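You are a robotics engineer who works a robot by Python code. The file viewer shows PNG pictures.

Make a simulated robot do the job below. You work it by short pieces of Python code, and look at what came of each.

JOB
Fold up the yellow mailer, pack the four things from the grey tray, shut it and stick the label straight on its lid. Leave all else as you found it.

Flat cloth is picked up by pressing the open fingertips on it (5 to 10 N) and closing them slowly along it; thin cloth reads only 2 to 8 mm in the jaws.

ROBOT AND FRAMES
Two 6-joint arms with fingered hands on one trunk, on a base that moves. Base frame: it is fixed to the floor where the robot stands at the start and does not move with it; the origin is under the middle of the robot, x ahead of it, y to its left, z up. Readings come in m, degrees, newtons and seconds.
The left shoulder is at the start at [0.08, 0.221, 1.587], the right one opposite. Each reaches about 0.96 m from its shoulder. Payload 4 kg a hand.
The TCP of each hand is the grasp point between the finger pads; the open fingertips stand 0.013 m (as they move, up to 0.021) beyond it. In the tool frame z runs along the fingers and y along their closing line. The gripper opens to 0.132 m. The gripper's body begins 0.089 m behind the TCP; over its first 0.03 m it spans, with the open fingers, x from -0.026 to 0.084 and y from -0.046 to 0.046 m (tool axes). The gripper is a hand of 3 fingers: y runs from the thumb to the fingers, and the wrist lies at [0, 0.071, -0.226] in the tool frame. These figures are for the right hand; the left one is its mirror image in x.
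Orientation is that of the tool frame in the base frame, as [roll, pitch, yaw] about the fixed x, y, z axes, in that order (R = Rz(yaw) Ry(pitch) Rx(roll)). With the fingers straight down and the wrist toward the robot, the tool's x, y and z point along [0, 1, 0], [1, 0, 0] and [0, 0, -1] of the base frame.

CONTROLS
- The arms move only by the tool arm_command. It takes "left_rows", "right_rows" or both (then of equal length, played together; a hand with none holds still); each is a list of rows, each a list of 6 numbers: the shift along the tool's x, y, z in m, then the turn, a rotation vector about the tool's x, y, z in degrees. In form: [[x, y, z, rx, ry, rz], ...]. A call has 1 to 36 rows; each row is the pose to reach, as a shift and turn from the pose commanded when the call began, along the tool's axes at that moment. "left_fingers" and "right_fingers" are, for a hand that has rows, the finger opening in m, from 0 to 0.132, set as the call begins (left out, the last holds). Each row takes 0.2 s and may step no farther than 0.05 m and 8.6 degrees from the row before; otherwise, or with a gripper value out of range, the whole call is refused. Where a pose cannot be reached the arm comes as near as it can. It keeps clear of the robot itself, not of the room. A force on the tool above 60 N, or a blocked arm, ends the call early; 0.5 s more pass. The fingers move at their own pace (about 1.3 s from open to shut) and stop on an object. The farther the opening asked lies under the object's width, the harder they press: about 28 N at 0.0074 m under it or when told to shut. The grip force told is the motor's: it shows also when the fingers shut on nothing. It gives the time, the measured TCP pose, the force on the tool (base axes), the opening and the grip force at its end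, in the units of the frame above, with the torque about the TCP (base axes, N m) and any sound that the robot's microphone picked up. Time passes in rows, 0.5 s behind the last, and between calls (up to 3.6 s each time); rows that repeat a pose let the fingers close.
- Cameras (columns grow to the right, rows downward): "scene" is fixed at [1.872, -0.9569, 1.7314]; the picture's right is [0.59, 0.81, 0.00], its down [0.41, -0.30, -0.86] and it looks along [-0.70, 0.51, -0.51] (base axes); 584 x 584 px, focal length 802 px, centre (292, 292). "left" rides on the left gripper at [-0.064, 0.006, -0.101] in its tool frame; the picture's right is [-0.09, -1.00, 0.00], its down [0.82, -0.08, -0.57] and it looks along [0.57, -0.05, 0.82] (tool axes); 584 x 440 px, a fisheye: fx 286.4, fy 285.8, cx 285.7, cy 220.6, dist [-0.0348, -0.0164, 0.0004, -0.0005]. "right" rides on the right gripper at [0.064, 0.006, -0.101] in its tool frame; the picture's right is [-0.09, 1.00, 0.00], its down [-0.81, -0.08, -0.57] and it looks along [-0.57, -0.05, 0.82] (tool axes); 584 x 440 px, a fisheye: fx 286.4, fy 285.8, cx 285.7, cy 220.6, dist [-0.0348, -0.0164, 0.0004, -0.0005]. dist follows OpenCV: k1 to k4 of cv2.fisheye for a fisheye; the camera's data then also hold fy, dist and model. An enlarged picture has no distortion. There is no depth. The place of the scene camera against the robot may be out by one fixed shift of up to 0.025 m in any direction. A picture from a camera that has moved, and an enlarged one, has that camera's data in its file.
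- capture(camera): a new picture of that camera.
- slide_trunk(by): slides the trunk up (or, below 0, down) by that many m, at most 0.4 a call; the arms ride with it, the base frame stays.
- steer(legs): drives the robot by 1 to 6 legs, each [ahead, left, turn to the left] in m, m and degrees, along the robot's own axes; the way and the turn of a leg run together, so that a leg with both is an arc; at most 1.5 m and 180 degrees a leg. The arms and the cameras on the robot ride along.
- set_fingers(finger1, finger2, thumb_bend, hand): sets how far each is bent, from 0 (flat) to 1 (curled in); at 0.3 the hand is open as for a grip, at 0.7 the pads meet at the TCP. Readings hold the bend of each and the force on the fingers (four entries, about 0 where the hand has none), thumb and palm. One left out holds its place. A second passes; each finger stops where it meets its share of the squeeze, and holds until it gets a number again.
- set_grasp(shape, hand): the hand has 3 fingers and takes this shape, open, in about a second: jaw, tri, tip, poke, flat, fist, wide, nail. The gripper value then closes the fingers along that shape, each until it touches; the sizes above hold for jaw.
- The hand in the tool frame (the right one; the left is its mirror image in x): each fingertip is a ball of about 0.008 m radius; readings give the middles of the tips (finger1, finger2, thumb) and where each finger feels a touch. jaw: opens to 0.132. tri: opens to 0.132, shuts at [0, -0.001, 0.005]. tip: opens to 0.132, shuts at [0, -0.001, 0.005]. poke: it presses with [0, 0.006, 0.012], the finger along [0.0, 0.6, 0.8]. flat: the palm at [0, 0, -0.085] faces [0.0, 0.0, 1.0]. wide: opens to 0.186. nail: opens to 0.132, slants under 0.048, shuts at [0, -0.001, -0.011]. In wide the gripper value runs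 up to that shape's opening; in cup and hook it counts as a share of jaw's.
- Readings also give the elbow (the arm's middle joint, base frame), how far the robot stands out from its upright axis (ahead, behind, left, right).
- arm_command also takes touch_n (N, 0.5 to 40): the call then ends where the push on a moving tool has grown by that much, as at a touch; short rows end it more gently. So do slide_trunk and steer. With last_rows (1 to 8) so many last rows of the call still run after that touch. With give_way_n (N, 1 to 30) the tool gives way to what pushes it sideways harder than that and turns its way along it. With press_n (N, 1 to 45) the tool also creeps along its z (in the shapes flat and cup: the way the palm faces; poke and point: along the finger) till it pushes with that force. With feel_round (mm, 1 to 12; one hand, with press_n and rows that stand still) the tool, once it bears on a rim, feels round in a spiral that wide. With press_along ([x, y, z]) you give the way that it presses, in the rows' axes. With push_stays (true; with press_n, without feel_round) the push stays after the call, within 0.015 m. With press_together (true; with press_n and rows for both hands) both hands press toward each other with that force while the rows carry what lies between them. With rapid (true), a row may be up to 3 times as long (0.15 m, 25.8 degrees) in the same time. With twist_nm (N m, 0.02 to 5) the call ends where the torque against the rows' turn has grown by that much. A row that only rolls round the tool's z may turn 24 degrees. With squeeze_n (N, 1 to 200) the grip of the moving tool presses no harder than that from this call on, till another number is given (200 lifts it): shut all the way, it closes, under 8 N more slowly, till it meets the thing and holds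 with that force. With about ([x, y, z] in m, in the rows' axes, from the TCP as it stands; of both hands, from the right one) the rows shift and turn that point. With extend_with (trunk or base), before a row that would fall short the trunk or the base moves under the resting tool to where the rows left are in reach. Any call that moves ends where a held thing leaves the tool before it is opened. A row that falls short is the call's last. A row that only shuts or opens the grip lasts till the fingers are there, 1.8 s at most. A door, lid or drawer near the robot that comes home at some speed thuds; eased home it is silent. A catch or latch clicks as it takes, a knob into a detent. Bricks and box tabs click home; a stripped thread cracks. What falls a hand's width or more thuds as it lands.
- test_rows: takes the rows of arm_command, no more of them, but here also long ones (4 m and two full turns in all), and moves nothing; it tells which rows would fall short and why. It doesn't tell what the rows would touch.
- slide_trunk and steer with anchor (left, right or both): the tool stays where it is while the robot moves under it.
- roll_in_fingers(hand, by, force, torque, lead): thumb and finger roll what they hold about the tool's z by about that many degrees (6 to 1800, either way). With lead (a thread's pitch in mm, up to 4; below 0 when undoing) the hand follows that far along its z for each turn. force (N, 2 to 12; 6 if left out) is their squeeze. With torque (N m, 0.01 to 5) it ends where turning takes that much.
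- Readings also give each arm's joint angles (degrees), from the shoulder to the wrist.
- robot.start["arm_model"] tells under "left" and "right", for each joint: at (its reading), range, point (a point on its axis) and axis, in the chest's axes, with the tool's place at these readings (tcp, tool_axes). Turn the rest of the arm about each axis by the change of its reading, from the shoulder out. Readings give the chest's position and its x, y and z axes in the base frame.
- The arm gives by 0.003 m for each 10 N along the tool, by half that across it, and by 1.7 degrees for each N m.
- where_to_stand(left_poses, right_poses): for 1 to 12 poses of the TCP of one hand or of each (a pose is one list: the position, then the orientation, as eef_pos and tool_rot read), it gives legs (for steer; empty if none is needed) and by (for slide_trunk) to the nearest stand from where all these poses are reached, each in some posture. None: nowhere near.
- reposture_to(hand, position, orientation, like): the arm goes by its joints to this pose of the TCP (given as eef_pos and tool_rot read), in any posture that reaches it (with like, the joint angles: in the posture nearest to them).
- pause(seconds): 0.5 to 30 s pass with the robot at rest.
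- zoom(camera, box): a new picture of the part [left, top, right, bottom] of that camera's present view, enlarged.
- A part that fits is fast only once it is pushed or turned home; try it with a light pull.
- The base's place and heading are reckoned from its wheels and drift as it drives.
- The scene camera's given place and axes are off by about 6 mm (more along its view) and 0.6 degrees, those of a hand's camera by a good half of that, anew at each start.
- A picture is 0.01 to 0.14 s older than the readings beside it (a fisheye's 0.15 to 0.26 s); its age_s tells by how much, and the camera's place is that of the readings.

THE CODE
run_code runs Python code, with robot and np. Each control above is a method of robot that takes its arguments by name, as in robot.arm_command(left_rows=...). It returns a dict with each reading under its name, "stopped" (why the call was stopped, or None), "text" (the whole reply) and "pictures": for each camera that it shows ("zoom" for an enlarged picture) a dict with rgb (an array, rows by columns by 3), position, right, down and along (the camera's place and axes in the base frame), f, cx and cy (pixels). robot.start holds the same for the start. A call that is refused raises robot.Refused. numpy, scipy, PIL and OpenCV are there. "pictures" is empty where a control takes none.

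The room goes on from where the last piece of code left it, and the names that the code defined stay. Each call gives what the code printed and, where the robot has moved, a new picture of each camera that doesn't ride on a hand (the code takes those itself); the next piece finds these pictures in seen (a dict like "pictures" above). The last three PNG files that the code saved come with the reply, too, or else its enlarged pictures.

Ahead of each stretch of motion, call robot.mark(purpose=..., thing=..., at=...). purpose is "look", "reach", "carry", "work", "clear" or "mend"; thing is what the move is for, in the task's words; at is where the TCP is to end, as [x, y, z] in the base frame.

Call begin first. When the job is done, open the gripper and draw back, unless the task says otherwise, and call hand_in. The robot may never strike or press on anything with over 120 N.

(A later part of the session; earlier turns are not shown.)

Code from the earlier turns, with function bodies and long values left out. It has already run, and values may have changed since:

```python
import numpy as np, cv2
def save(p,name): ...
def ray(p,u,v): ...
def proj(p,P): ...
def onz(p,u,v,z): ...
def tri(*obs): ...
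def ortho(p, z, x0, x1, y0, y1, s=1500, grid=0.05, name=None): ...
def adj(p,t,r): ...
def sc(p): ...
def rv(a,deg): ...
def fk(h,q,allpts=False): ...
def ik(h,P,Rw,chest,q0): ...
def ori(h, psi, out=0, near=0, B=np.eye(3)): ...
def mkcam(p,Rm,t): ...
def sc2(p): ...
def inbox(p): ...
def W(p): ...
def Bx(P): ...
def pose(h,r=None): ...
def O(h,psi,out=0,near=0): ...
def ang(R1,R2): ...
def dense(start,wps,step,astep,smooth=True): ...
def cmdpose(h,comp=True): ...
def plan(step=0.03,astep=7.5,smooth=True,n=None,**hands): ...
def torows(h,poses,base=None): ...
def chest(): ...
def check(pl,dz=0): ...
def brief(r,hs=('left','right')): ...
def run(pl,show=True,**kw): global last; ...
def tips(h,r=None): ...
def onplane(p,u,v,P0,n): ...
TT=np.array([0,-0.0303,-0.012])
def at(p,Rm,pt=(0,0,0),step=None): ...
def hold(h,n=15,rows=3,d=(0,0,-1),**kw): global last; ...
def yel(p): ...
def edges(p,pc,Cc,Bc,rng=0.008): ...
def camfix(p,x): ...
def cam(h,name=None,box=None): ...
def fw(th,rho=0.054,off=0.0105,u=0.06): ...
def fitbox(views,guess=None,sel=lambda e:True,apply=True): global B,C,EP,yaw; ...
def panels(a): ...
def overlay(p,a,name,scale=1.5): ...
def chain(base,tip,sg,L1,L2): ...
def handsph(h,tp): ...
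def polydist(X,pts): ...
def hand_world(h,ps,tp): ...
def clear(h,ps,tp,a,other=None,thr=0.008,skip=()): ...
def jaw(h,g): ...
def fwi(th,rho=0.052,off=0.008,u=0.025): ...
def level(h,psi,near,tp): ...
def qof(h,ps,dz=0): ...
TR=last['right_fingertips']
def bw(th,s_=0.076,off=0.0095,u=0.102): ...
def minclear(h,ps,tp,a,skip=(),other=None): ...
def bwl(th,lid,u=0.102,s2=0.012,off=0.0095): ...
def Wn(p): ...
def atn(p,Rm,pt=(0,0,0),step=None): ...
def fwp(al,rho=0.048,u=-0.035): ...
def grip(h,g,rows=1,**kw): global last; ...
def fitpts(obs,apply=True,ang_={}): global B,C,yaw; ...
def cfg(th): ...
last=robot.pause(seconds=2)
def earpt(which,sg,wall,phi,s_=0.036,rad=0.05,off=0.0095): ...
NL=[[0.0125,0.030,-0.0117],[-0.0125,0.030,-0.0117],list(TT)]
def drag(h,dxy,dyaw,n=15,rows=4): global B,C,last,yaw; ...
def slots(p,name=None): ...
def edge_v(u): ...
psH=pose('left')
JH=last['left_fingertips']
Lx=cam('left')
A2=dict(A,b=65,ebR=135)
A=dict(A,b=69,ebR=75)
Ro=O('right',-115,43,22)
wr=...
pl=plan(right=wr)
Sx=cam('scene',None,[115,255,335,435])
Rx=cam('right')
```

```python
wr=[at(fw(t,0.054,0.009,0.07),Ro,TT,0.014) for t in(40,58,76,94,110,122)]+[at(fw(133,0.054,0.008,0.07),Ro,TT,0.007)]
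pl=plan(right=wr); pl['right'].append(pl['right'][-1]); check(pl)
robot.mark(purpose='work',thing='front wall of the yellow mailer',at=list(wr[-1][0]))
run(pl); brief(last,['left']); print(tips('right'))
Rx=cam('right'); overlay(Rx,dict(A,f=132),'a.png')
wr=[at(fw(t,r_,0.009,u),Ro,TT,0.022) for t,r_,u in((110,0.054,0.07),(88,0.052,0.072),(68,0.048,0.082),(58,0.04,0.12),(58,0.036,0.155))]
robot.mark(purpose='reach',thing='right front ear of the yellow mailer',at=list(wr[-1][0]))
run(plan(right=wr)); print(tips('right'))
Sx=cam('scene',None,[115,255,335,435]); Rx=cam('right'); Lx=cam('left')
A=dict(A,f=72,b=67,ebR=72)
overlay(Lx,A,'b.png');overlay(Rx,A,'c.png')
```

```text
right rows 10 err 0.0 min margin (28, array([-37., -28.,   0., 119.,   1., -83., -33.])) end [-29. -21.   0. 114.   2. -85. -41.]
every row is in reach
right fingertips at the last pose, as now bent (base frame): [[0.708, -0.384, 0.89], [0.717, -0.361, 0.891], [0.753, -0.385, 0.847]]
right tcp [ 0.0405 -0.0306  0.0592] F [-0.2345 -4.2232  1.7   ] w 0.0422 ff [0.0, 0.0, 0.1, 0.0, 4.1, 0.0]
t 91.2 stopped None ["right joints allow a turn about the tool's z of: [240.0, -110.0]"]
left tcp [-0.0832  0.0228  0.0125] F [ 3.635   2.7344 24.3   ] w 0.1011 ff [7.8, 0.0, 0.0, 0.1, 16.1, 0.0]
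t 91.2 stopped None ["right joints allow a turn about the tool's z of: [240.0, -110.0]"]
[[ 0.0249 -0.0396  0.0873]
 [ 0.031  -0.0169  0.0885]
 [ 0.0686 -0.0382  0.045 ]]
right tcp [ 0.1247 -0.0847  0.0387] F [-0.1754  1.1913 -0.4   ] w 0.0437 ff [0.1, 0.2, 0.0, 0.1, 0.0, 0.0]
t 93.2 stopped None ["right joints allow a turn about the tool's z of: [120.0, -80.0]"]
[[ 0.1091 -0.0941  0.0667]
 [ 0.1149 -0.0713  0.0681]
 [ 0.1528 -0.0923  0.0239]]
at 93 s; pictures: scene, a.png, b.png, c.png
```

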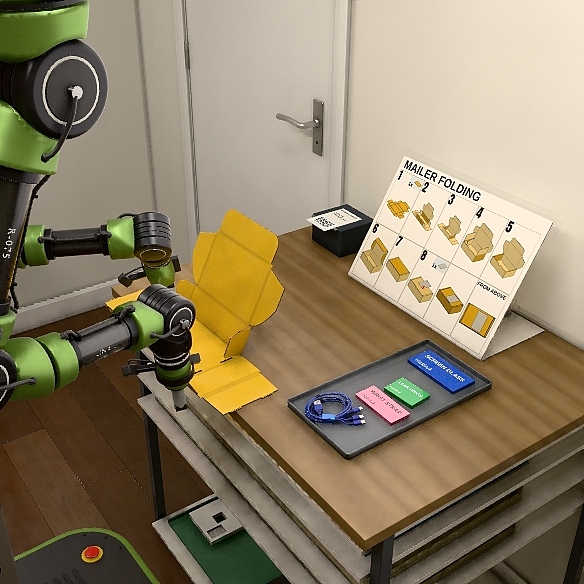

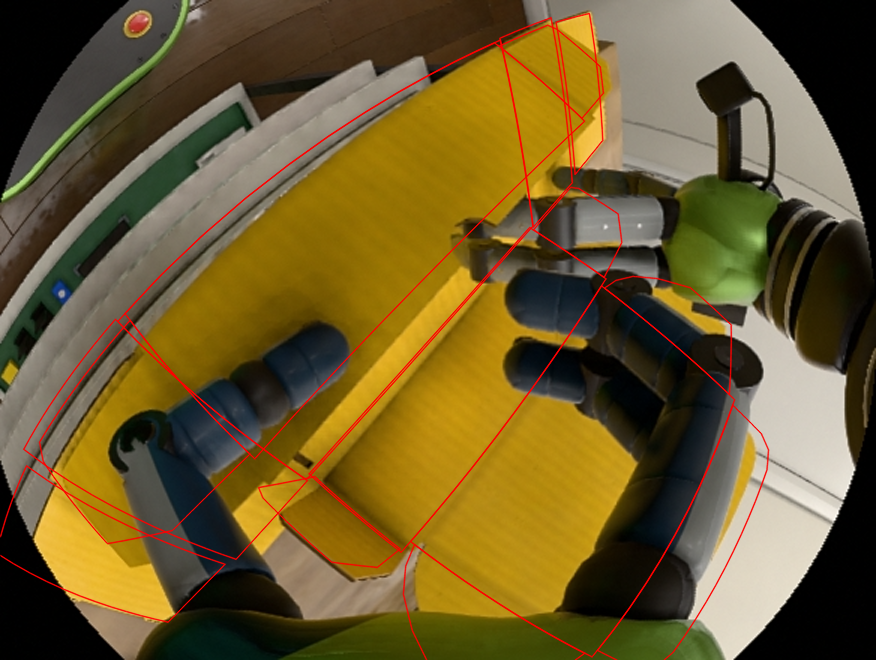

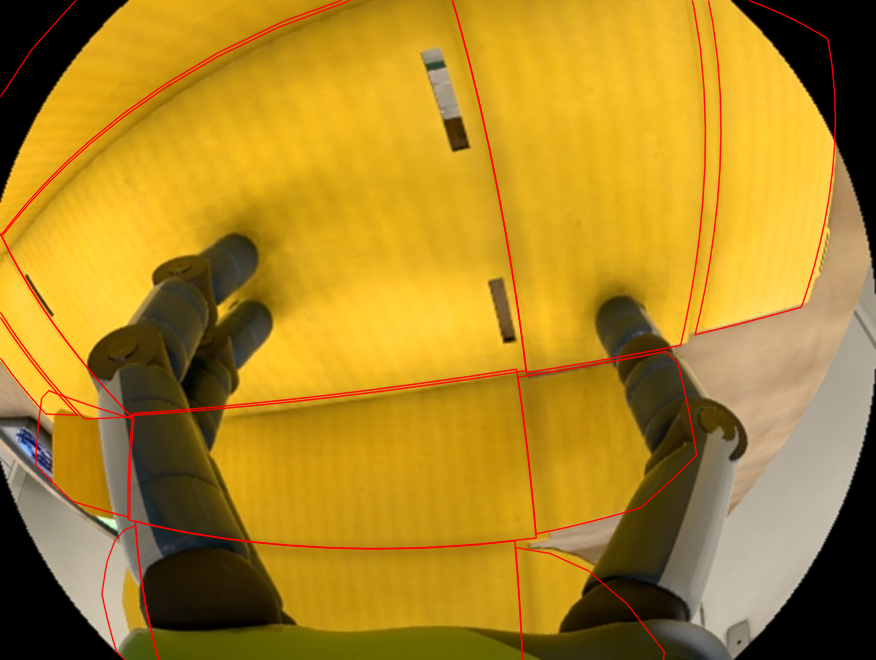

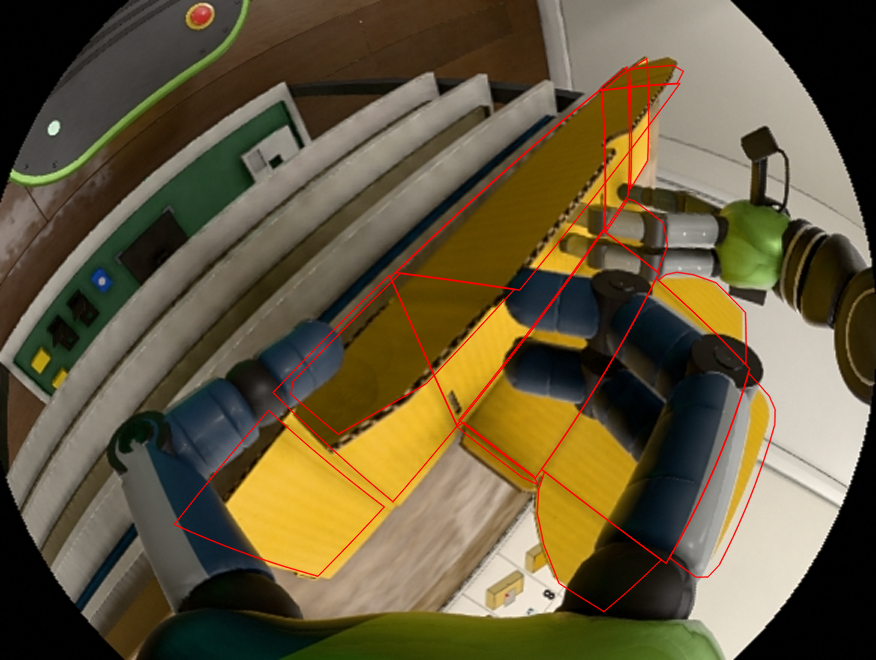

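```python
Sz=cam('scene',None,[150,320,300,430])
ob=slots(Sz)+slots(Lx)+slots(Rx); print([o[3] for o in ob]); fitpts(ob)
print('edge',edge_v(-0.23),edge_v(0),edge_v(0.23),tips('left'),tips('right'))
A=dict(A,f=62); overlay(Rx,A,'a.png')
def cmdpose(h,comp=True):
    P,Rm=pose(h); F=np.array(last[h+'_wrist_force'])
    if comp and np.linalg.norm(F)>3: P=P-F*0.00045
    return P,Rm
JC=[[-0.012,0.001,0.003],[0.012,0.001,0.003],[0,0.001,0.001]]
Rh=O('left',-78,26,0); psn=at([-0.035,0.024,0.009],Rh,[0,0.001,0.002])
print(qof('left',psn),clear('left',psn,JC,dict(A,f=150),skip=('f1T','f2T','thT')))
for th in(62,100,133,150):
    ps=at(fw(th,0.054,0.009,0.055),O('right',-115,43,22),TT); print(th,qof('right',ps),clear('right',ps,NL,dict(A,f=th),('left',psn,JC)))
```

```text
[(np.float64(0.1025), np.float64(0.0355)), (np.float64(-0.1025), np.float64(0.0355)), (np.float64(0.1025), np.float64(-0.0355)), (np.float64(-0.1025), np.float64(-0.0355))]
res mm [-0.8 -0.9 -0.1  0.2  0.8  0.6  0.1  0.1] shift [-0.0001  0.0054  0.    ] turn 2.24 C [ 0.6871 -0.3396  0.8037] yaw -1.37
edge -0.02287838198611101 -0.029993336700323378 -0.03710829141453574 [[-0.0308 -0.0104  0.0091]
 [-0.0238  0.0124  0.0113]
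 [-0.1385  0.0444  0.009 ]] [[ 0.1052 -0.1036  0.0667]
 [ 0.1119 -0.0811  0.0681]
 [ 0.1489 -0.1035  0.0239]]
(array([-18.,  -7.,   0.,  99., -15., -89., -82.]), np.float64(0.0), 26) thd/base:3 thd/table:6
62 (array([-38., -27.,   0., 117.,   1., -83., -34.]), np.float64(0.0), 30) thT/f:1 thd/f:4
100 (array([-33., -22.,   0., 117.,   1., -86., -39.]), np.float64(0.0), 29) thT/f:2 thd/f:4
133 (array([-30., -18.,   0., 112.,   2., -86., -43.]), np.float64(0.0), 29) thT/f:2 thd/f:3
150 (array([-28., -17.,   0., 109.,   2., -84., -44.]), np.float64(0.0), 31) thT/f:1 thd/f:2 thp/f:4 thp/efR:4
at 93 s; pictures: a.png
```

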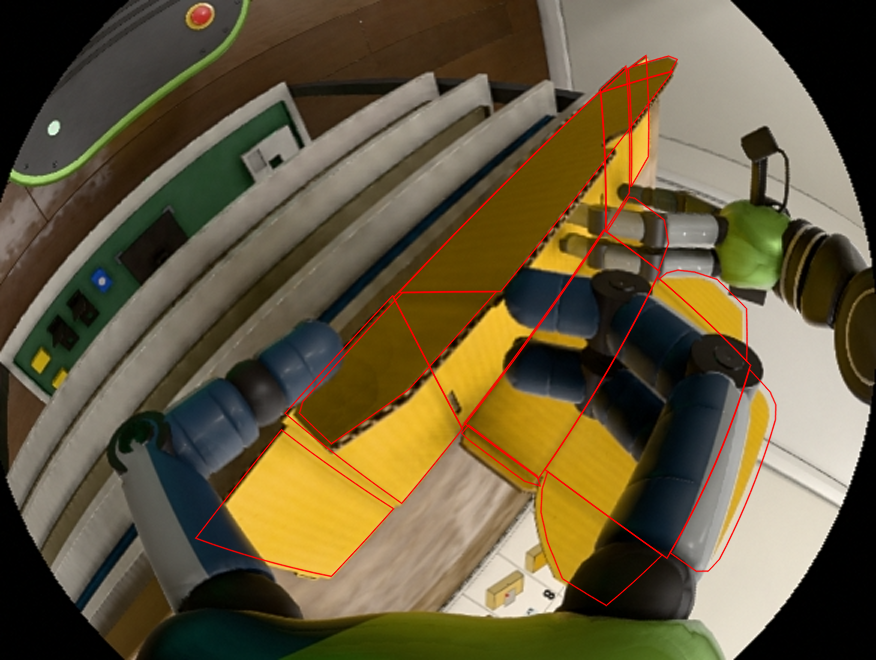

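```python
Ro=O('right',-115,43,22); P_,R_=pose('left')
robot.mark(purpose='mend',thing='front wall of the yellow mailer (fold it further)',at=list(at(fw(145,0.054,0.009,0.055),Ro,TT)[0]))
run(plan(left=[(P_+[0,0,0.02],R_,0.02)],right=[at(fw(58,0.045,0.010,0.115),Ro,TT)]))
print(tips('left'))
pl=plan(left=[at([-0.037,0.024,0.04],Rh,[0,0.001,0.002],0.014),at([-0.035,0.024,0.018],Rh,[0,0.001,0.002],0.008)],right=[at(fw(58,0.054,0.010,0.055),Ro,TT)])
run(pl,left_fingers=0.0); print(tips('left'),tips('right'))
hold('left',30,rows=4)
Sz=cam('scene',None,[150,320,300,430]); Rx=cam('right'); Lx=cam('left')
ob=slots(Sz)+slots(Lx)+slots(Rx); print([o[3] for o in ob]); fitpts(ob)
overlay(Lx,A,'a.png')
```

```text
left tcp [-0.0852  0.018   0.035 ] F [-0.331   1.2924 -0.1   ] w 0.1011 ff [0.1, 0.0, 0.0, 0.0, 0.0, 0.0]
right tcp [ 0.0871 -0.0874  0.0447] F [-0.6238  0.9854  0.    ] w 0.0437 ff [0.1, 0.1, 0.0, 0.1, 0.0, 0.0]
t 94.7 stopped None ["left joints allow a turn about the tool's z of: [70.0, -40.0]", "right joints allow a turn about the tool's z of: [250.0, -90.0]"]
[[-0.0347 -0.0146  0.0298]
 [-0.0265  0.0089  0.0325]
 [-0.1396  0.04    0.0294]]
left tcp [-0.0351  0.0275  0.0192] F [-1.2116  0.4711  4.4   ] w 0.0232 ff [0.0, 0.0, 0.0, 0.0, 4.0, 0.0]
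right tcp [ 0.0281 -0.0992  0.0554] F [ 0.2071 -0.2951 -0.3   ] w 0.0437 ff [0.1, 0.0, 0.0, 0.0, 0.1, 0.0]
t 97.5 stopped None ["left joints allow a turn about the tool's z of: [80.0, -40.0]", "right joints allow a turn about the tool's z of: [220.0, -110.0]"]
[[-0.0148  0.0113  0.0224]
 [-0.0077  0.0333  0.0262]
 [-0.047   0.0309  0.0094]] [[ 0.0124 -0.1082  0.0835]
 [ 0.0184 -0.0854  0.0847]
 [ 0.0561 -0.1071  0.0407]]
left tcp [-0.0345  0.0263  0.0094] F [ 2.5926 -3.8391 23.3   ] w 0.0001 ff [29.7, 0.0, 0.0, 0.0, 0.0, 0.0]
t 99.2 stopped None ["left joints allow a turn about the tool's z of: [70.0, -50.0]"]
[[-0.0307  0.0122  0.0086]
 [-0.0274  0.0375  0.0082]
 [-0.0315  0.025   0.0119]]
[(np.float64(0.1025), np.float64(0.0355)), (np.float64(0.1025), np.float64(-0.0355)), (np.float64(0.1025), np.float64(0.0355)), (np.float64(-0.1025), np.float64(-0.0355)), (np.float64(0.1025), np.float64(-0.0355)), (np.float64(0.1025), np.float64(0.0355))]
res mm [-1.5 -1.9 -1.4 -2.1  1.7  1.  -0.8 -0.3  1.2  0.5  0.9  2.8] shift [ 0.0155 -0.0014  0.    ] turn -0.25 C [ 0.7026 -0.3413  0.8037] yaw -1.62
at 99 s; pictures: scene, a.png
```

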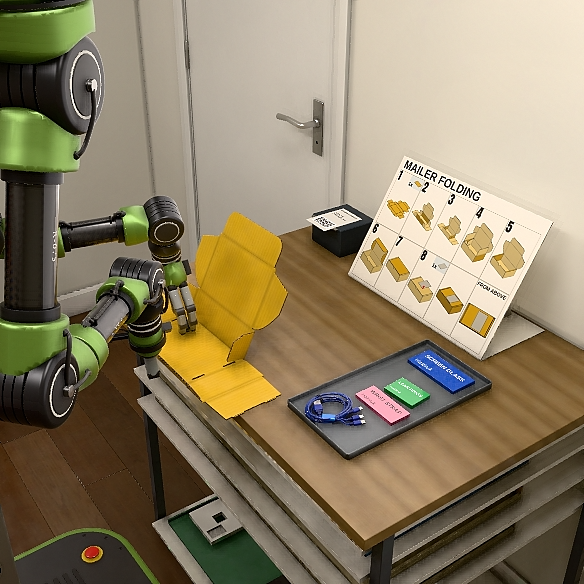

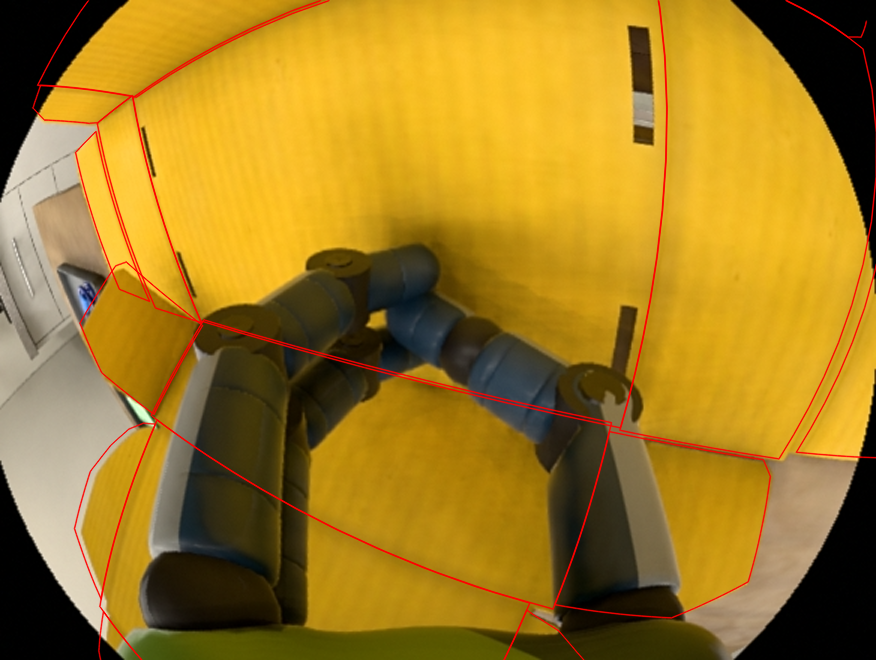

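```python
Ro=O('right',-115,43,22)
wr=[at(fw(t,0.054,0.009,0.042),Ro,TT,0.018) for t in(70,90,110,126)]
run(plan(right=wr)); print(tips('right'))
wr=[at(fw(t,0.054,0.008,0.042),Ro,TT,0.005) for t in(138,150)]
run(plan(right=wr),touch_n=5); print(tips('right')); brief(last,['left'])
Sz=cam('scene',None,[150,320,300,430]); Rx=cam('right'); Lx=cam('left')
ob=slots(Sz)+slots(Lx)+slots(Rx); print([o[3] for o in ob]); fitpts(ob,apply=False)
overlay(Rx,dict(A,f=145),'a.png');overlay(Lx,dict(A,f=145),'b.png');overlay(Sz,dict(A,f=145),'c.png')
```

```text
right tcp [ 0.0131 -0.0342  0.061 ] F [ 0.6014 -3.5845  0.3   ] w 0.0442 ff [0.0, 0.0, 0.0, 0.0, 4.4, 0.0]
t 100.6 stopped None ["right joints allow a turn about the tool's z of: [240.0, -100.0]"]
[[-0.0026 -0.0431  0.0891]
 [ 0.0036 -0.0204  0.0903]
 [ 0.0419 -0.0429  0.0465]]
right tcp [ 0.0133 -0.0236  0.0559] F [-1.5034 -3.4438  2.8   ] w 0.0428 ff [0.1, 0.1, 0.0, 0.1, 5.2, 0.1]
t 102.1 stopped stopped in row 5 (right hand): the force on the tool changed by as much as was asked; the commanded pose now lies on the row's line, as far along as the tool got ["right joints allow a turn about the tool's z of: [240.0, -100.0]", "stopped in row 5 (right hand): the force on the tool changed by as much as was asked; the commanded pose now lies on the row's line, as far along as the tool got"]
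[[-0.0026 -0.0327  0.0839]
 [ 0.0035 -0.01    0.0852]
 [ 0.0412 -0.0321  0.042 ]]
left tcp [-0.0505  0.0298  0.0093] F [ 2.447  -1.6316 29.7   ] w 0.0001 ff [36.7, 0.0, 0.0, 0.1, 0.1, 0.1]
t 102.1 stopped stopped in row 5 (right hand): the force on the tool changed by as much as was asked; the commanded pose now lies on the row's line, as far along as the tool got ["right joints allow a turn about the tool's z of: [240.0, -100.0]", "stopped in row 5 (right hand): the force on the tool changed by as much as was asked; the commanded pose now lies on the row's line, as far along as the tool got"]
[(np.float64(0.1025), np.float64(0.0355)), (np.float64(0.1025), np.float64(0.0355))]
res mm [-0.8 -0.6  0.8  0.6] shift [-0.0022  0.0041  0.    ] turn 0.0 C [ 0.7005 -0.3371  0.8037] yaw -1.62
at 102 s; pictures: scene, a.png, b.png, c.png
```

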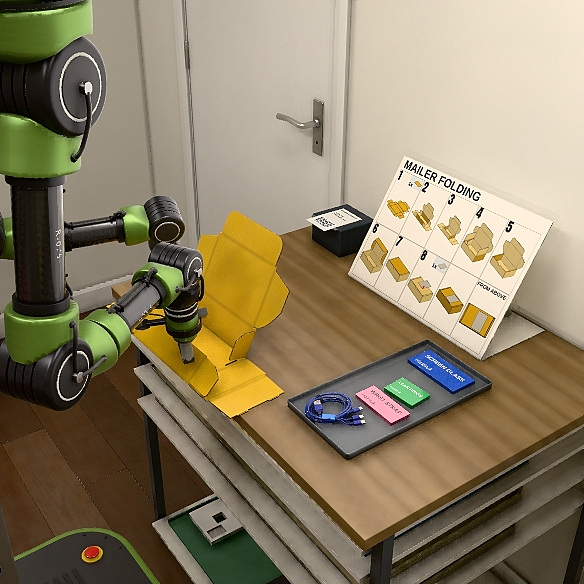

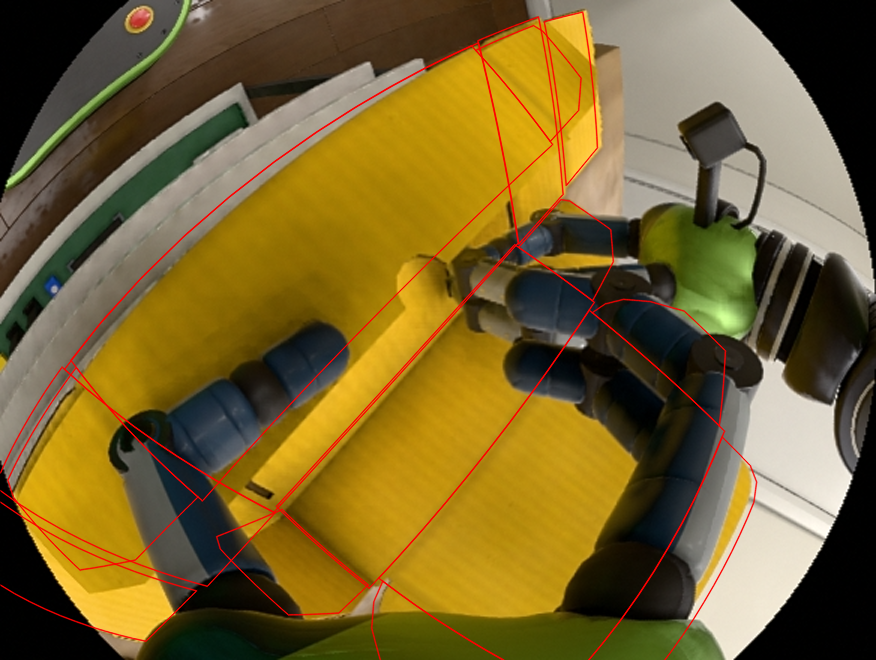

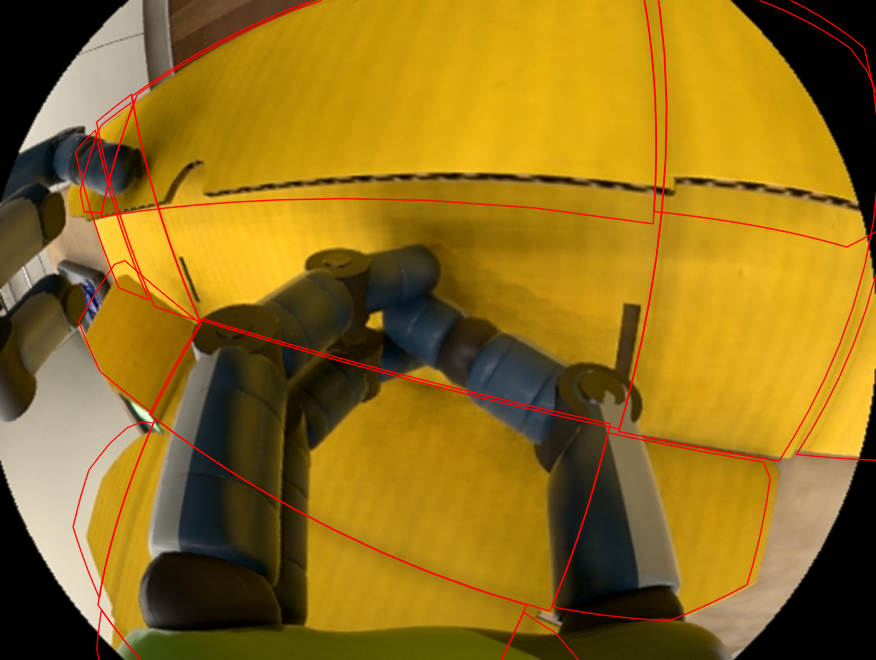

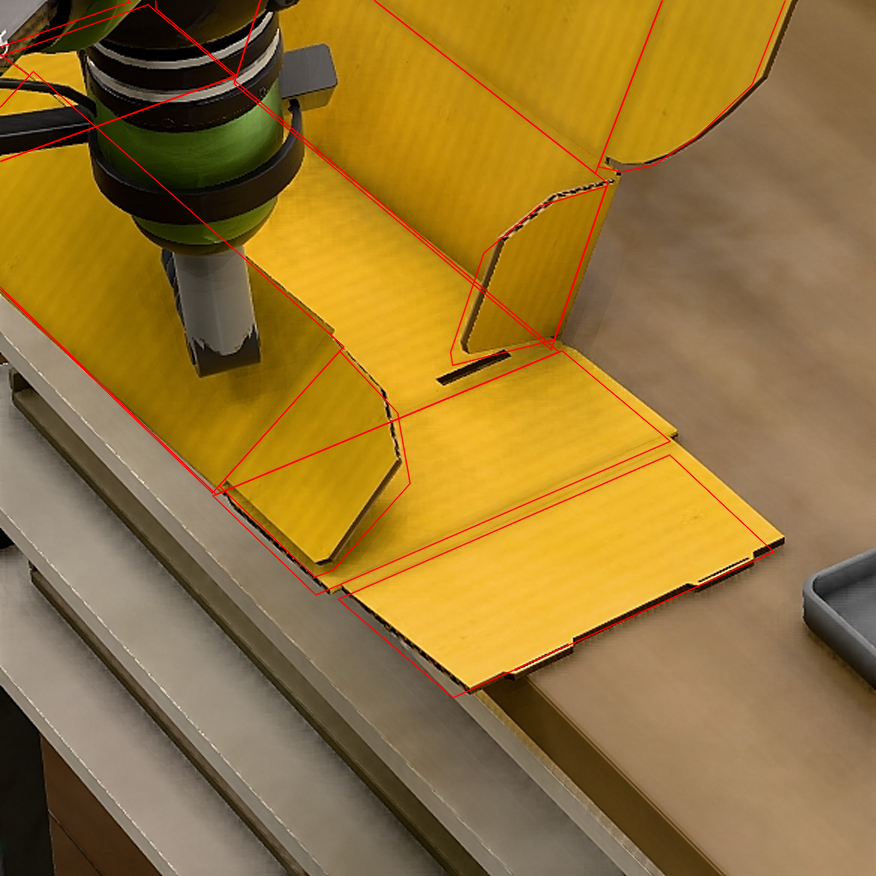

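```python
wr=[at(fw(t,r_,0.009,u),Ro,TT,0.024) for t,r_,u in((112,0.054,0.042),(90,0.052,0.045),(70,0.048,0.06),(64,0.04,0.115),(64,0.036,0.155))]
robot.mark(purpose='reach',thing='right front ear of the yellow mailer',at=list(wr[-1][0]))
run(plan(right=wr)); print(tips('right'))
Sz=cam('scene',None,[150,300,310,430]); Rx=cam('right'); Lx=cam('left')
ob=slots(Sz)+slots(Lx)+slots(Rx); print([o[3] for o in ob]); fitpts(ob)
A=dict(A,f=74)
overlay(Sz,A,'a.png');overlay(Lx,A,'b.png');overlay(Rx,A,'c.png')
psH=pose('left'); JH=last['left_fingertips']; print(tips('left'),edge_v(0.23))
```

```text
right tcp [ 0.1257 -0.0819  0.0387] F [-0.5941 -0.2169  0.3   ] w 0.044 ff [0.0, 0.1, 0.0, 0.1, 0.0, 0.0]
t 105.0 stopped None ["right joints allow a turn about the tool's z of: [70.0, -70.0]"]
[[ 0.11   -0.0911  0.0667]
 [ 0.116  -0.0684  0.0681]
 [ 0.1542 -0.0899  0.0242]]
[(np.float64(0.1025), np.float64(0.0355)), (np.float64(0.1025), np.float64(0.0355)), (np.float64(0.1025), np.float64(-0.0355)), (np.float64(-0.1025), np.float64(-0.0355))]
res mm [-0.9 -0.6  0.8  0.3  0.5  0.3 -0.5  0. ] shift [-0.0011  0.0016  0.    ] turn 1.46 C [ 0.7015 -0.3397  0.8037] yaw -0.16
[[-0.0451  0.0155  0.0073]
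 [-0.0425  0.0409  0.009 ]
 [-0.0448  0.0286  0.0132]] -0.042667656603419694
at 105 s; pictures: scene, a.png, b.png, c.png
```

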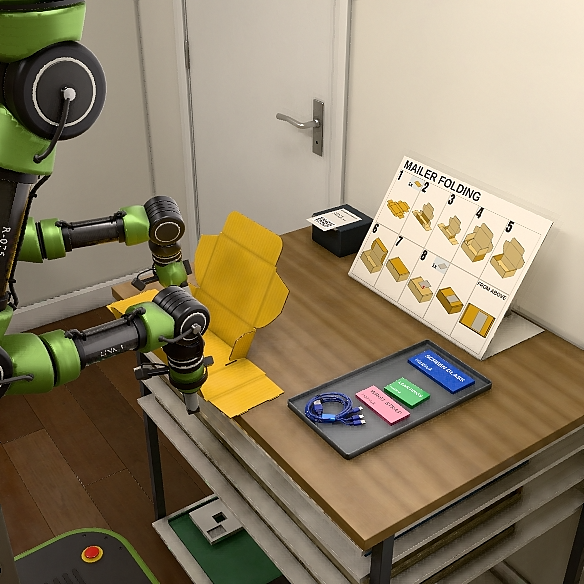

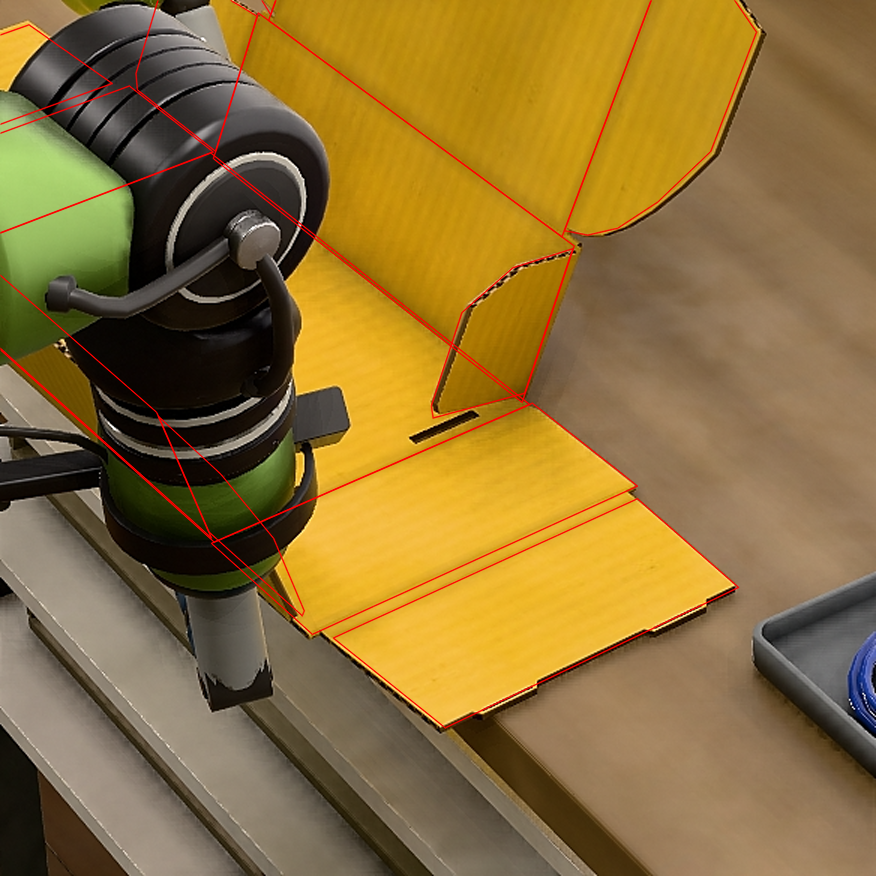

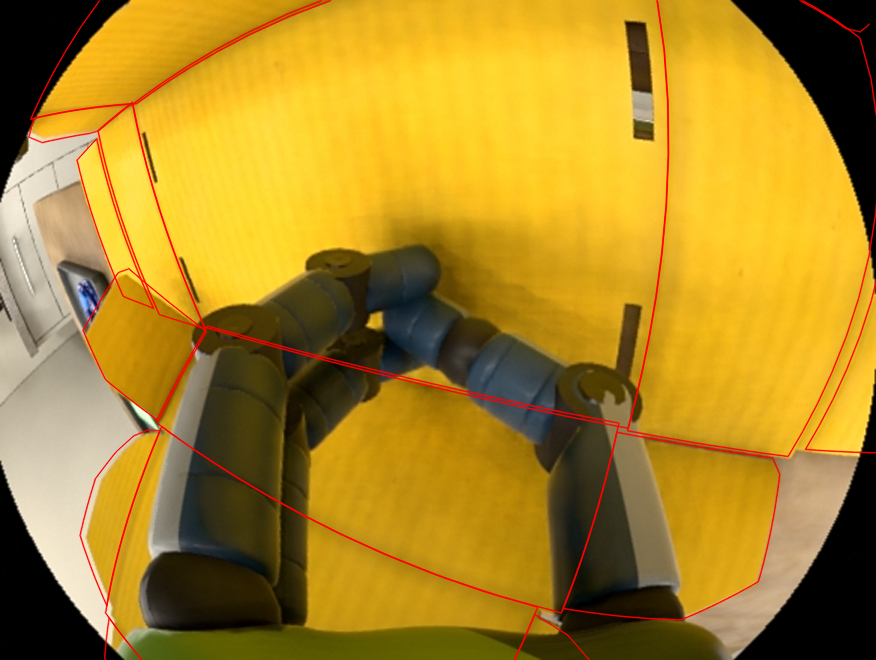

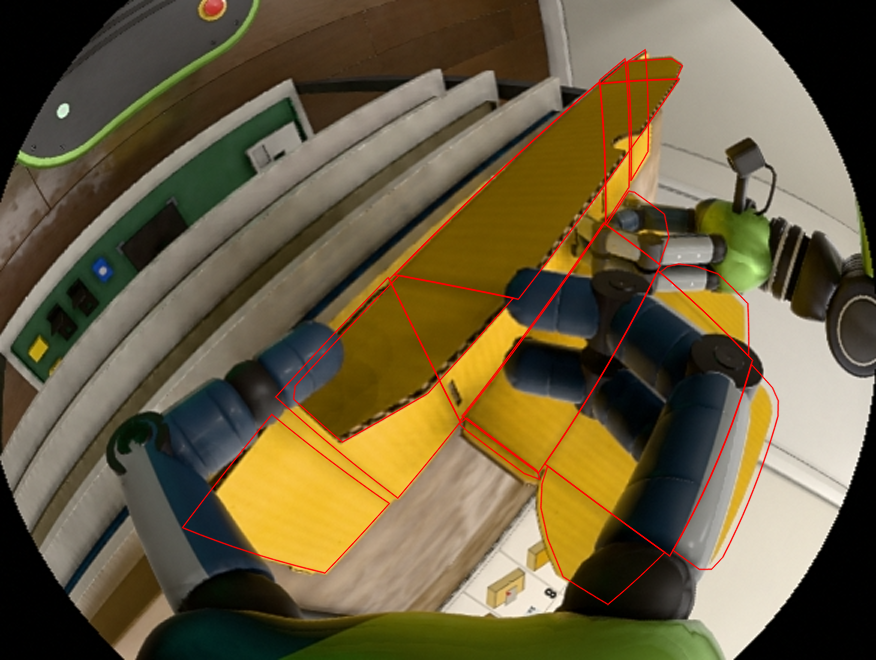

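```python
A=dict(A,f=72); Ro=O('right',-115,43,22)
wr=[]
for phi in(12,35,57,80,100,118,135):
    wall=72+6*np.cos(np.radians(phi))*min(1,phi/30); p=earpt('f',1,wall,phi,0.033,0.05,0.0085); ps=at(p,Ro,TT,0.015); wr.append(ps)
    print(phi,np.round(p,3),clear('right',ps,NL,dict(A,f=wall,efR=phi),('left',psH,JH)))
pl=plan(right=wr)
robot.mark(purpose='work',thing='right front ear of the yellow mailer',at=list(wr[-1][0]))
run(pl); print(tips('right'))
Rx=cam('right'); overlay(Rx,dict(A,f=69,efR=135),'a.png')
wr=[at(earpt('f',1,72,phi,0.033,0.05,0.0085),Ro,TT,0.022) for phi in(110,85,62)]+[at([0.175,-0.055,0.06],O('right',-95,36,24),TT),at([0.22,-0.085,0.10],O('right',-60,25,30),TT)]
pl=plan(right=wr); check(pl)
for a in pl['right']: print(clear('right',a,NL,dict(A,efR=74),('left',psH,JH)))
robot.mark(purpose='reach',thing='right side wall of the yellow mailer',at=list(wr[-1][0]))
run(pl)
last=robot.set_grasp(shape='jaw',hand='right')
Sz=cam('scene',None,[150,280,320,430]); Rx=cam('right'); Lx=cam('left')
ob=slots(Sz)+slots(Lx)+slots(Rx); print([o[3] for o in ob]); fitpts(ob)
A=dict(A,efR=73); overlay(Lx,A,'b.png');overlay(Rx,A,'c.png')
```

```text
12 [ 0.156 -0.074  0.031] thT/efR:1 thd/efR:6
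35 [ 0.151 -0.054  0.036] thT/efR:1
57 [ 0.14 -0.04  0.04] thT/efR:1
80 [ 0.123 -0.031  0.044] thT/efR:1
100 [ 0.105 -0.03   0.047] thT/efR:1
118 [ 0.09  -0.034  0.047] thT/efR:1
135 [ 0.076 -0.042  0.045] thT/efR:1 thd/efR:6
right tcp [ 0.0479 -0.0366  0.061 ] F [0.4994 0.2014 0.5   ] w 0.0424 ff [0.1, 0.1, 0.1, 0.0, 0.7, 0.0]
t 107.3 stopped None ["right joints allow a turn about the tool's z of: [240.0, -90.0]"]
[[ 0.0323 -0.0459  0.089 ]
 [ 0.0383 -0.0232  0.0905]
 [ 0.0763 -0.0442  0.0474]]
right rows 12 err 0.0 min margin (17, array([-10., -49.,   0., 129., -30., -36., -86.])) end [-10. -49.   0. 129. -30. -36. -86.]
every row is in reach
right fingertips at the last pose, as now bent (base frame): [[0.879, -0.468, 0.9], [0.868, -0.452, 0.914], [0.921, -0.424, 0.904]]
thd/efR:-9
thT/efR:-3 thd/efR:-2
thT/efR:7









right tcp [ 0.1904 -0.0959  0.0938] F [0.4952 1.7014 0.6   ] w 0.0436 ff [0.1, 0.0, 0.0, 0.0, 0.1, 0.0]
t 110.1 stopped None ["right joints allow a turn about the tool's z of: [110.0, -10.0]"]
[(np.float64(0.1025), np.float64(0.0355)), (np.float64(-0.1025), np.float64(-0.0355)), (np.float64(0.1025), np.float64(-0.0355))]
res mm [ 0.6  0.2 -0.7 -0.2  0.2  0. ] shift [0.0004 0.0002 0.    ] turn 0.01 C [ 0.7019 -0.3395  0.8037] yaw -0.15
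at 111 s; pictures: scene, a.png, b.png, c.png
```

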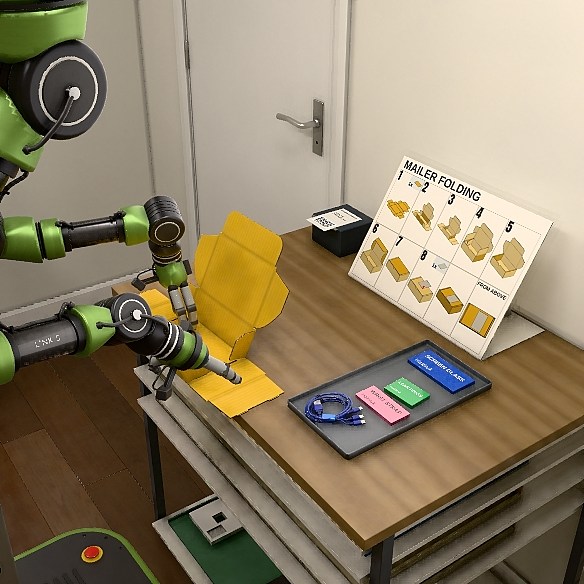

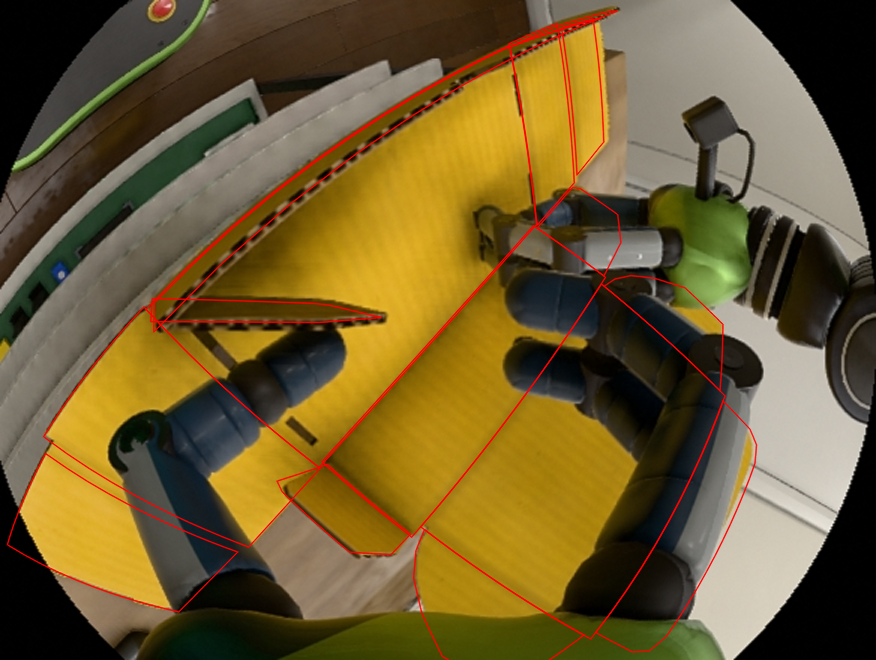

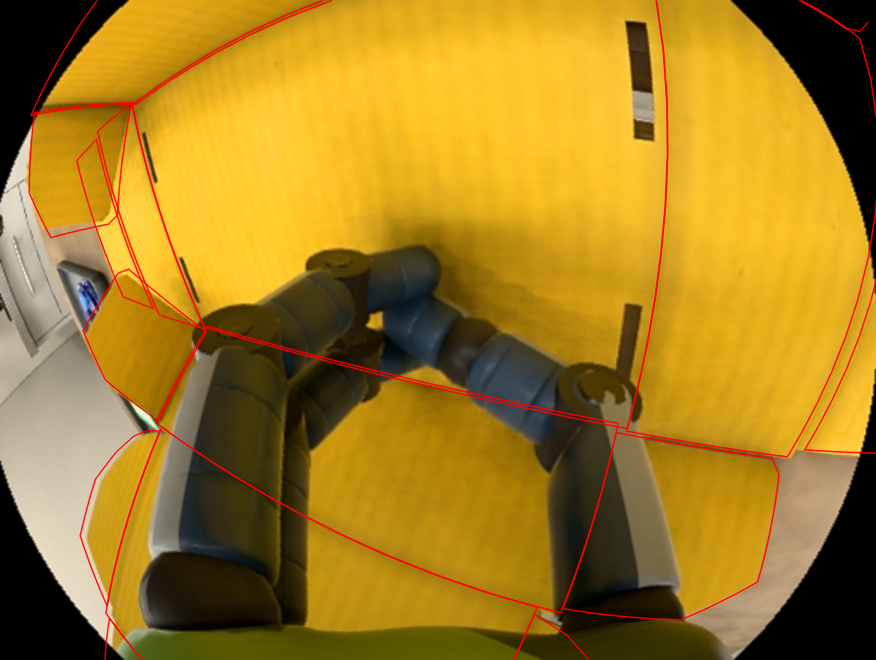

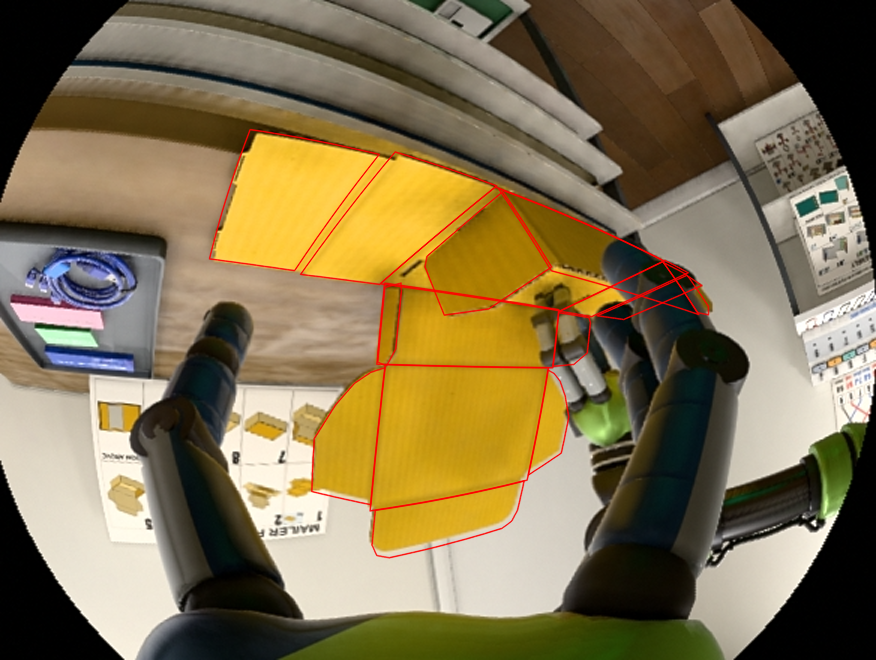

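```python
def handsph(h,tp):
    S=[];m=1 if h=='right' else -1
    for i,t in enumerate(tp):
        t=np.array(t); sg=-1 if i==2 else 1
        b=np.array([t[0],sg*0.027,-0.085]); p=chain(b,t,sg,0.054 if i==2 else 0.050,0.051 if i==2 else 0.048)
        nm=['f1','f2','th'][i]; d=(t-p)/np.linalg.norm(t-p); nn=np.array([0,d[2],-d[1]])*(0.005 if i<2 else 0)
        for s_ in np.linspace(0,1,5): S.append((nm+'p',b+(p-b)*s_,0.012))
        for s_,k_ in ((0.3,0.5),(0.58,1),(0.8,0.5)): S.append((nm+'d',p+(t-p)*s_+nn*k_,0.0105-0.0015*s_))
        S.append((nm+'T',t,0.0085))
    for y,z,r_ in[(-0.017,-0.108,0.029),(0.017,-0.108,0.029),(0.0,-0.125,0.036),(0.012,-0.15,0.036),(0.028,-0.175,0.037),(0.05,-0.2,0.042),(0.071,-0.226,0.055)]: S.append(('palm' if z>-0.16 else 'wrist',np.array([0,y,z]),r_))
    S+=[('cam',np.array([m*0.070,0.006,-0.108]),0.019),('cam',np.array([m*0.048,0.004,-0.118]),0.011),('box',np.array([-m*0.04,0.0,-0.125]),0.016)]
    return S
J6R=jaw('right',0.062)
def sidept(sg,th,io,v,r_=0.049,off=0.0095):
    t=np.radians(th); p=np.array([0.109,-0.001])+0.064*np.array([np.cos(t),np.sin(t)])
    m=np.radians(th+io/2); p=p+0.0062*np.array([np.cos(m),np.sin(m)])
    a=np.radians(th+io); p=p+r_*np.array([np.cos(a),np.sin(a)])+off*np.array([np.sin(a),-np.cos(a)])
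    return np.array([sg*p[0],v,p[1]])
for th,io,v in[(0,0,-0.054),(30,0,-0.05),(60,0,-0.045),(90,0,-0.02),(93,45,0.0),(92,90,0.005),(91,135,0.005)]:
    a=dict(A,oR=th,iR=io,ebR=73 if th<55 else 89,efR=73 if th<55 else 89); rs=[]
    for psi in(-15,-30,-45,-60,-75,-88):
        for out in(-5,10,25,40):
            for near in(10,22,34):
                ps=at(sidept(1,th,io,v),O('right',psi,out,near),J6R[1] if io<60 else J6R[0])
                nm,X,Rr=hand_world('right',ps,J6R); k_=np.array([n[-1]!='T' or n=='thT' for n in nm])
                d=min((polydist(X[k_],p)-Rr[k_]).min() for p in panels(a).values())
                ont=X[:,1]>edge_v(0.2)-0.008; 
                if ont.any(): d=min(d,(X[ont,2]+0.002-Rr[ont]).min())
                n2,X2,R2=hand_world('left',psH,JH); d=min(d,(np.linalg.norm(X[:,None]-X2[None],axis=-1)-Rr[:,None]-R2[None]).min()-0.01)
                if d>-0.004:
                    q,e,mg=qof('right',ps)
                    if mg>6 and e<0.002: rs.append((round(d*1000),psi,out,near,mg,int(q[0])))
    rs.sort(reverse=True); print(th,io,rs[:14])
```

```text
0 0 [(-2, -15, 40, 34, 44, 45), (-3, -15, 25, 34, 35, 36), (-3, -15, 10, 34, 29, 15), (-3, -15, -5, 34, 29, -18), (-3, -30, -5, 34, 29, -22), (-4, -30, 25, 34, 34, 34), (-4, -30, 10, 34, 29, 11), (-4, -45, -5, 34, 30, -26)]
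30 0 [(0, -15, 40, 34, 39, 42), (-1, -15, 25, 34, 31, 32), (-1, -30, 40, 34, 38, 41), (-4, -15, -5, 34, 26, -23), (-4, -30, 10, 34, 25, 4)]
60 0 [(3, -15, 40, 34, 33, 30), (-1, -45, 40, 22, 8, 22), (-1, -45, 40, 10, 21, 18), (-1, -60, 40, 34, 13, 25), (-2, -60, 40, 22, 27, 20), (-2, -60, 40, 10, 27, 17), (-2, -75, 40, 10, 27, 15), (-2, -88, 40, 10, 27, 14), (-3, -15, 10, 34, 22, -12), (-3, -30, 25, 22, 10, 9), (-3, -75, 40, 34, 28, 23), (-3, -75, 40, 22, 26, 18), (-3, -88, 40, 34, 27, 21), (-3, -88, 40, 22, 26, 17)]
90 0 [(5, -30, 40, 22, 11, 5), (5, -30, 40, 10, 22, 4), (4, -15, 25, 34, 15, -10), (4, -15, 25, 22, 17, -8), (4, -15, 25, 10, 19, -7), (4, -45, 40, 34, 22, 4), (4, -45, 40, 22, 25, 3), (4, -45, 40, 10, 26, 2), (3, -30, 25, 34, 22, -13), (3, -30, 25, 22, 21, -11), (3, -30, 25, 10, 22, -9), (3, -60, 40, 34, 26, 2), (3, -60, 40, 22, 25, 1), (3, -60, 40, 10, 26, 1)]
93 45 [(9, -15, 40, 10, 13, -5), (9, -30, 40, 10, 31, -7), (8, -15, 25, 10, 27, -17), (8, -30, 25, 10, 26, -19), (8, -45, 40, 10, 30, -8), (8, -45, 25, 10, 26, -20), (8, -60, 25, 10, 26, -21), (7, -15, 25, 22, 26, -20), (7, -15, 10, 10, 26, -29), (7, -30, 25, 22, 25, -22), (7, -30, 10, 10, 26, -30), (7, -45, 25, 22, 25, -24), (7, -60, 40, 10, 30, -10), (7, -75, 40, 10, 30, -10)]
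92 90 [(11, -88, 10, 10, 8, -33), (10, -75, 10, 22, 23, -39), (10, -75, 10, 10, 15, -34), (10, -88, 25, 22, 31, -27), (10, -88, 25, 10, 19, -24), (10, -88, 10, 22, 16, -38), (9, -15, 25, 10, 33, -25), (9, -15, 10, 10, 35, -35), (9, -15, -5, 10, 40, -44), (9, -30, 25, 10, 34, -25), (9, -30, 10, 10, 35, -36), (9, -30, -5, 10, 32, -44), (9, -45, 25, 22, 32, -30), (9, -45, 10, 22, 34, -41)]
91 135 [(10, -75, 10, 10, 21, -33), (10, -75, -5, 34, 15, -52), (10, -75, -5, 22, 13, -46), (10, -88, 10, 22, 22, -37), (10, -88, 10, 10, 14, -32), (10, -88, -5, 34, 10, -51), (9, -60, -5, 34, 22, -53), (9, -75, 10, 34, 34, -44), (9, -75, 10, 22, 28, -38), (9, -88, 10, 34, 28, -43), (8, -60, -5, 22, 21, -47), (8, -75, 25, 22, 38, -27), (8, -88, 25, 34, 38, -30), (7, -15, -5, 22, 45, -48)]
at 111 s; pictures: none, as the robot has not moved
```

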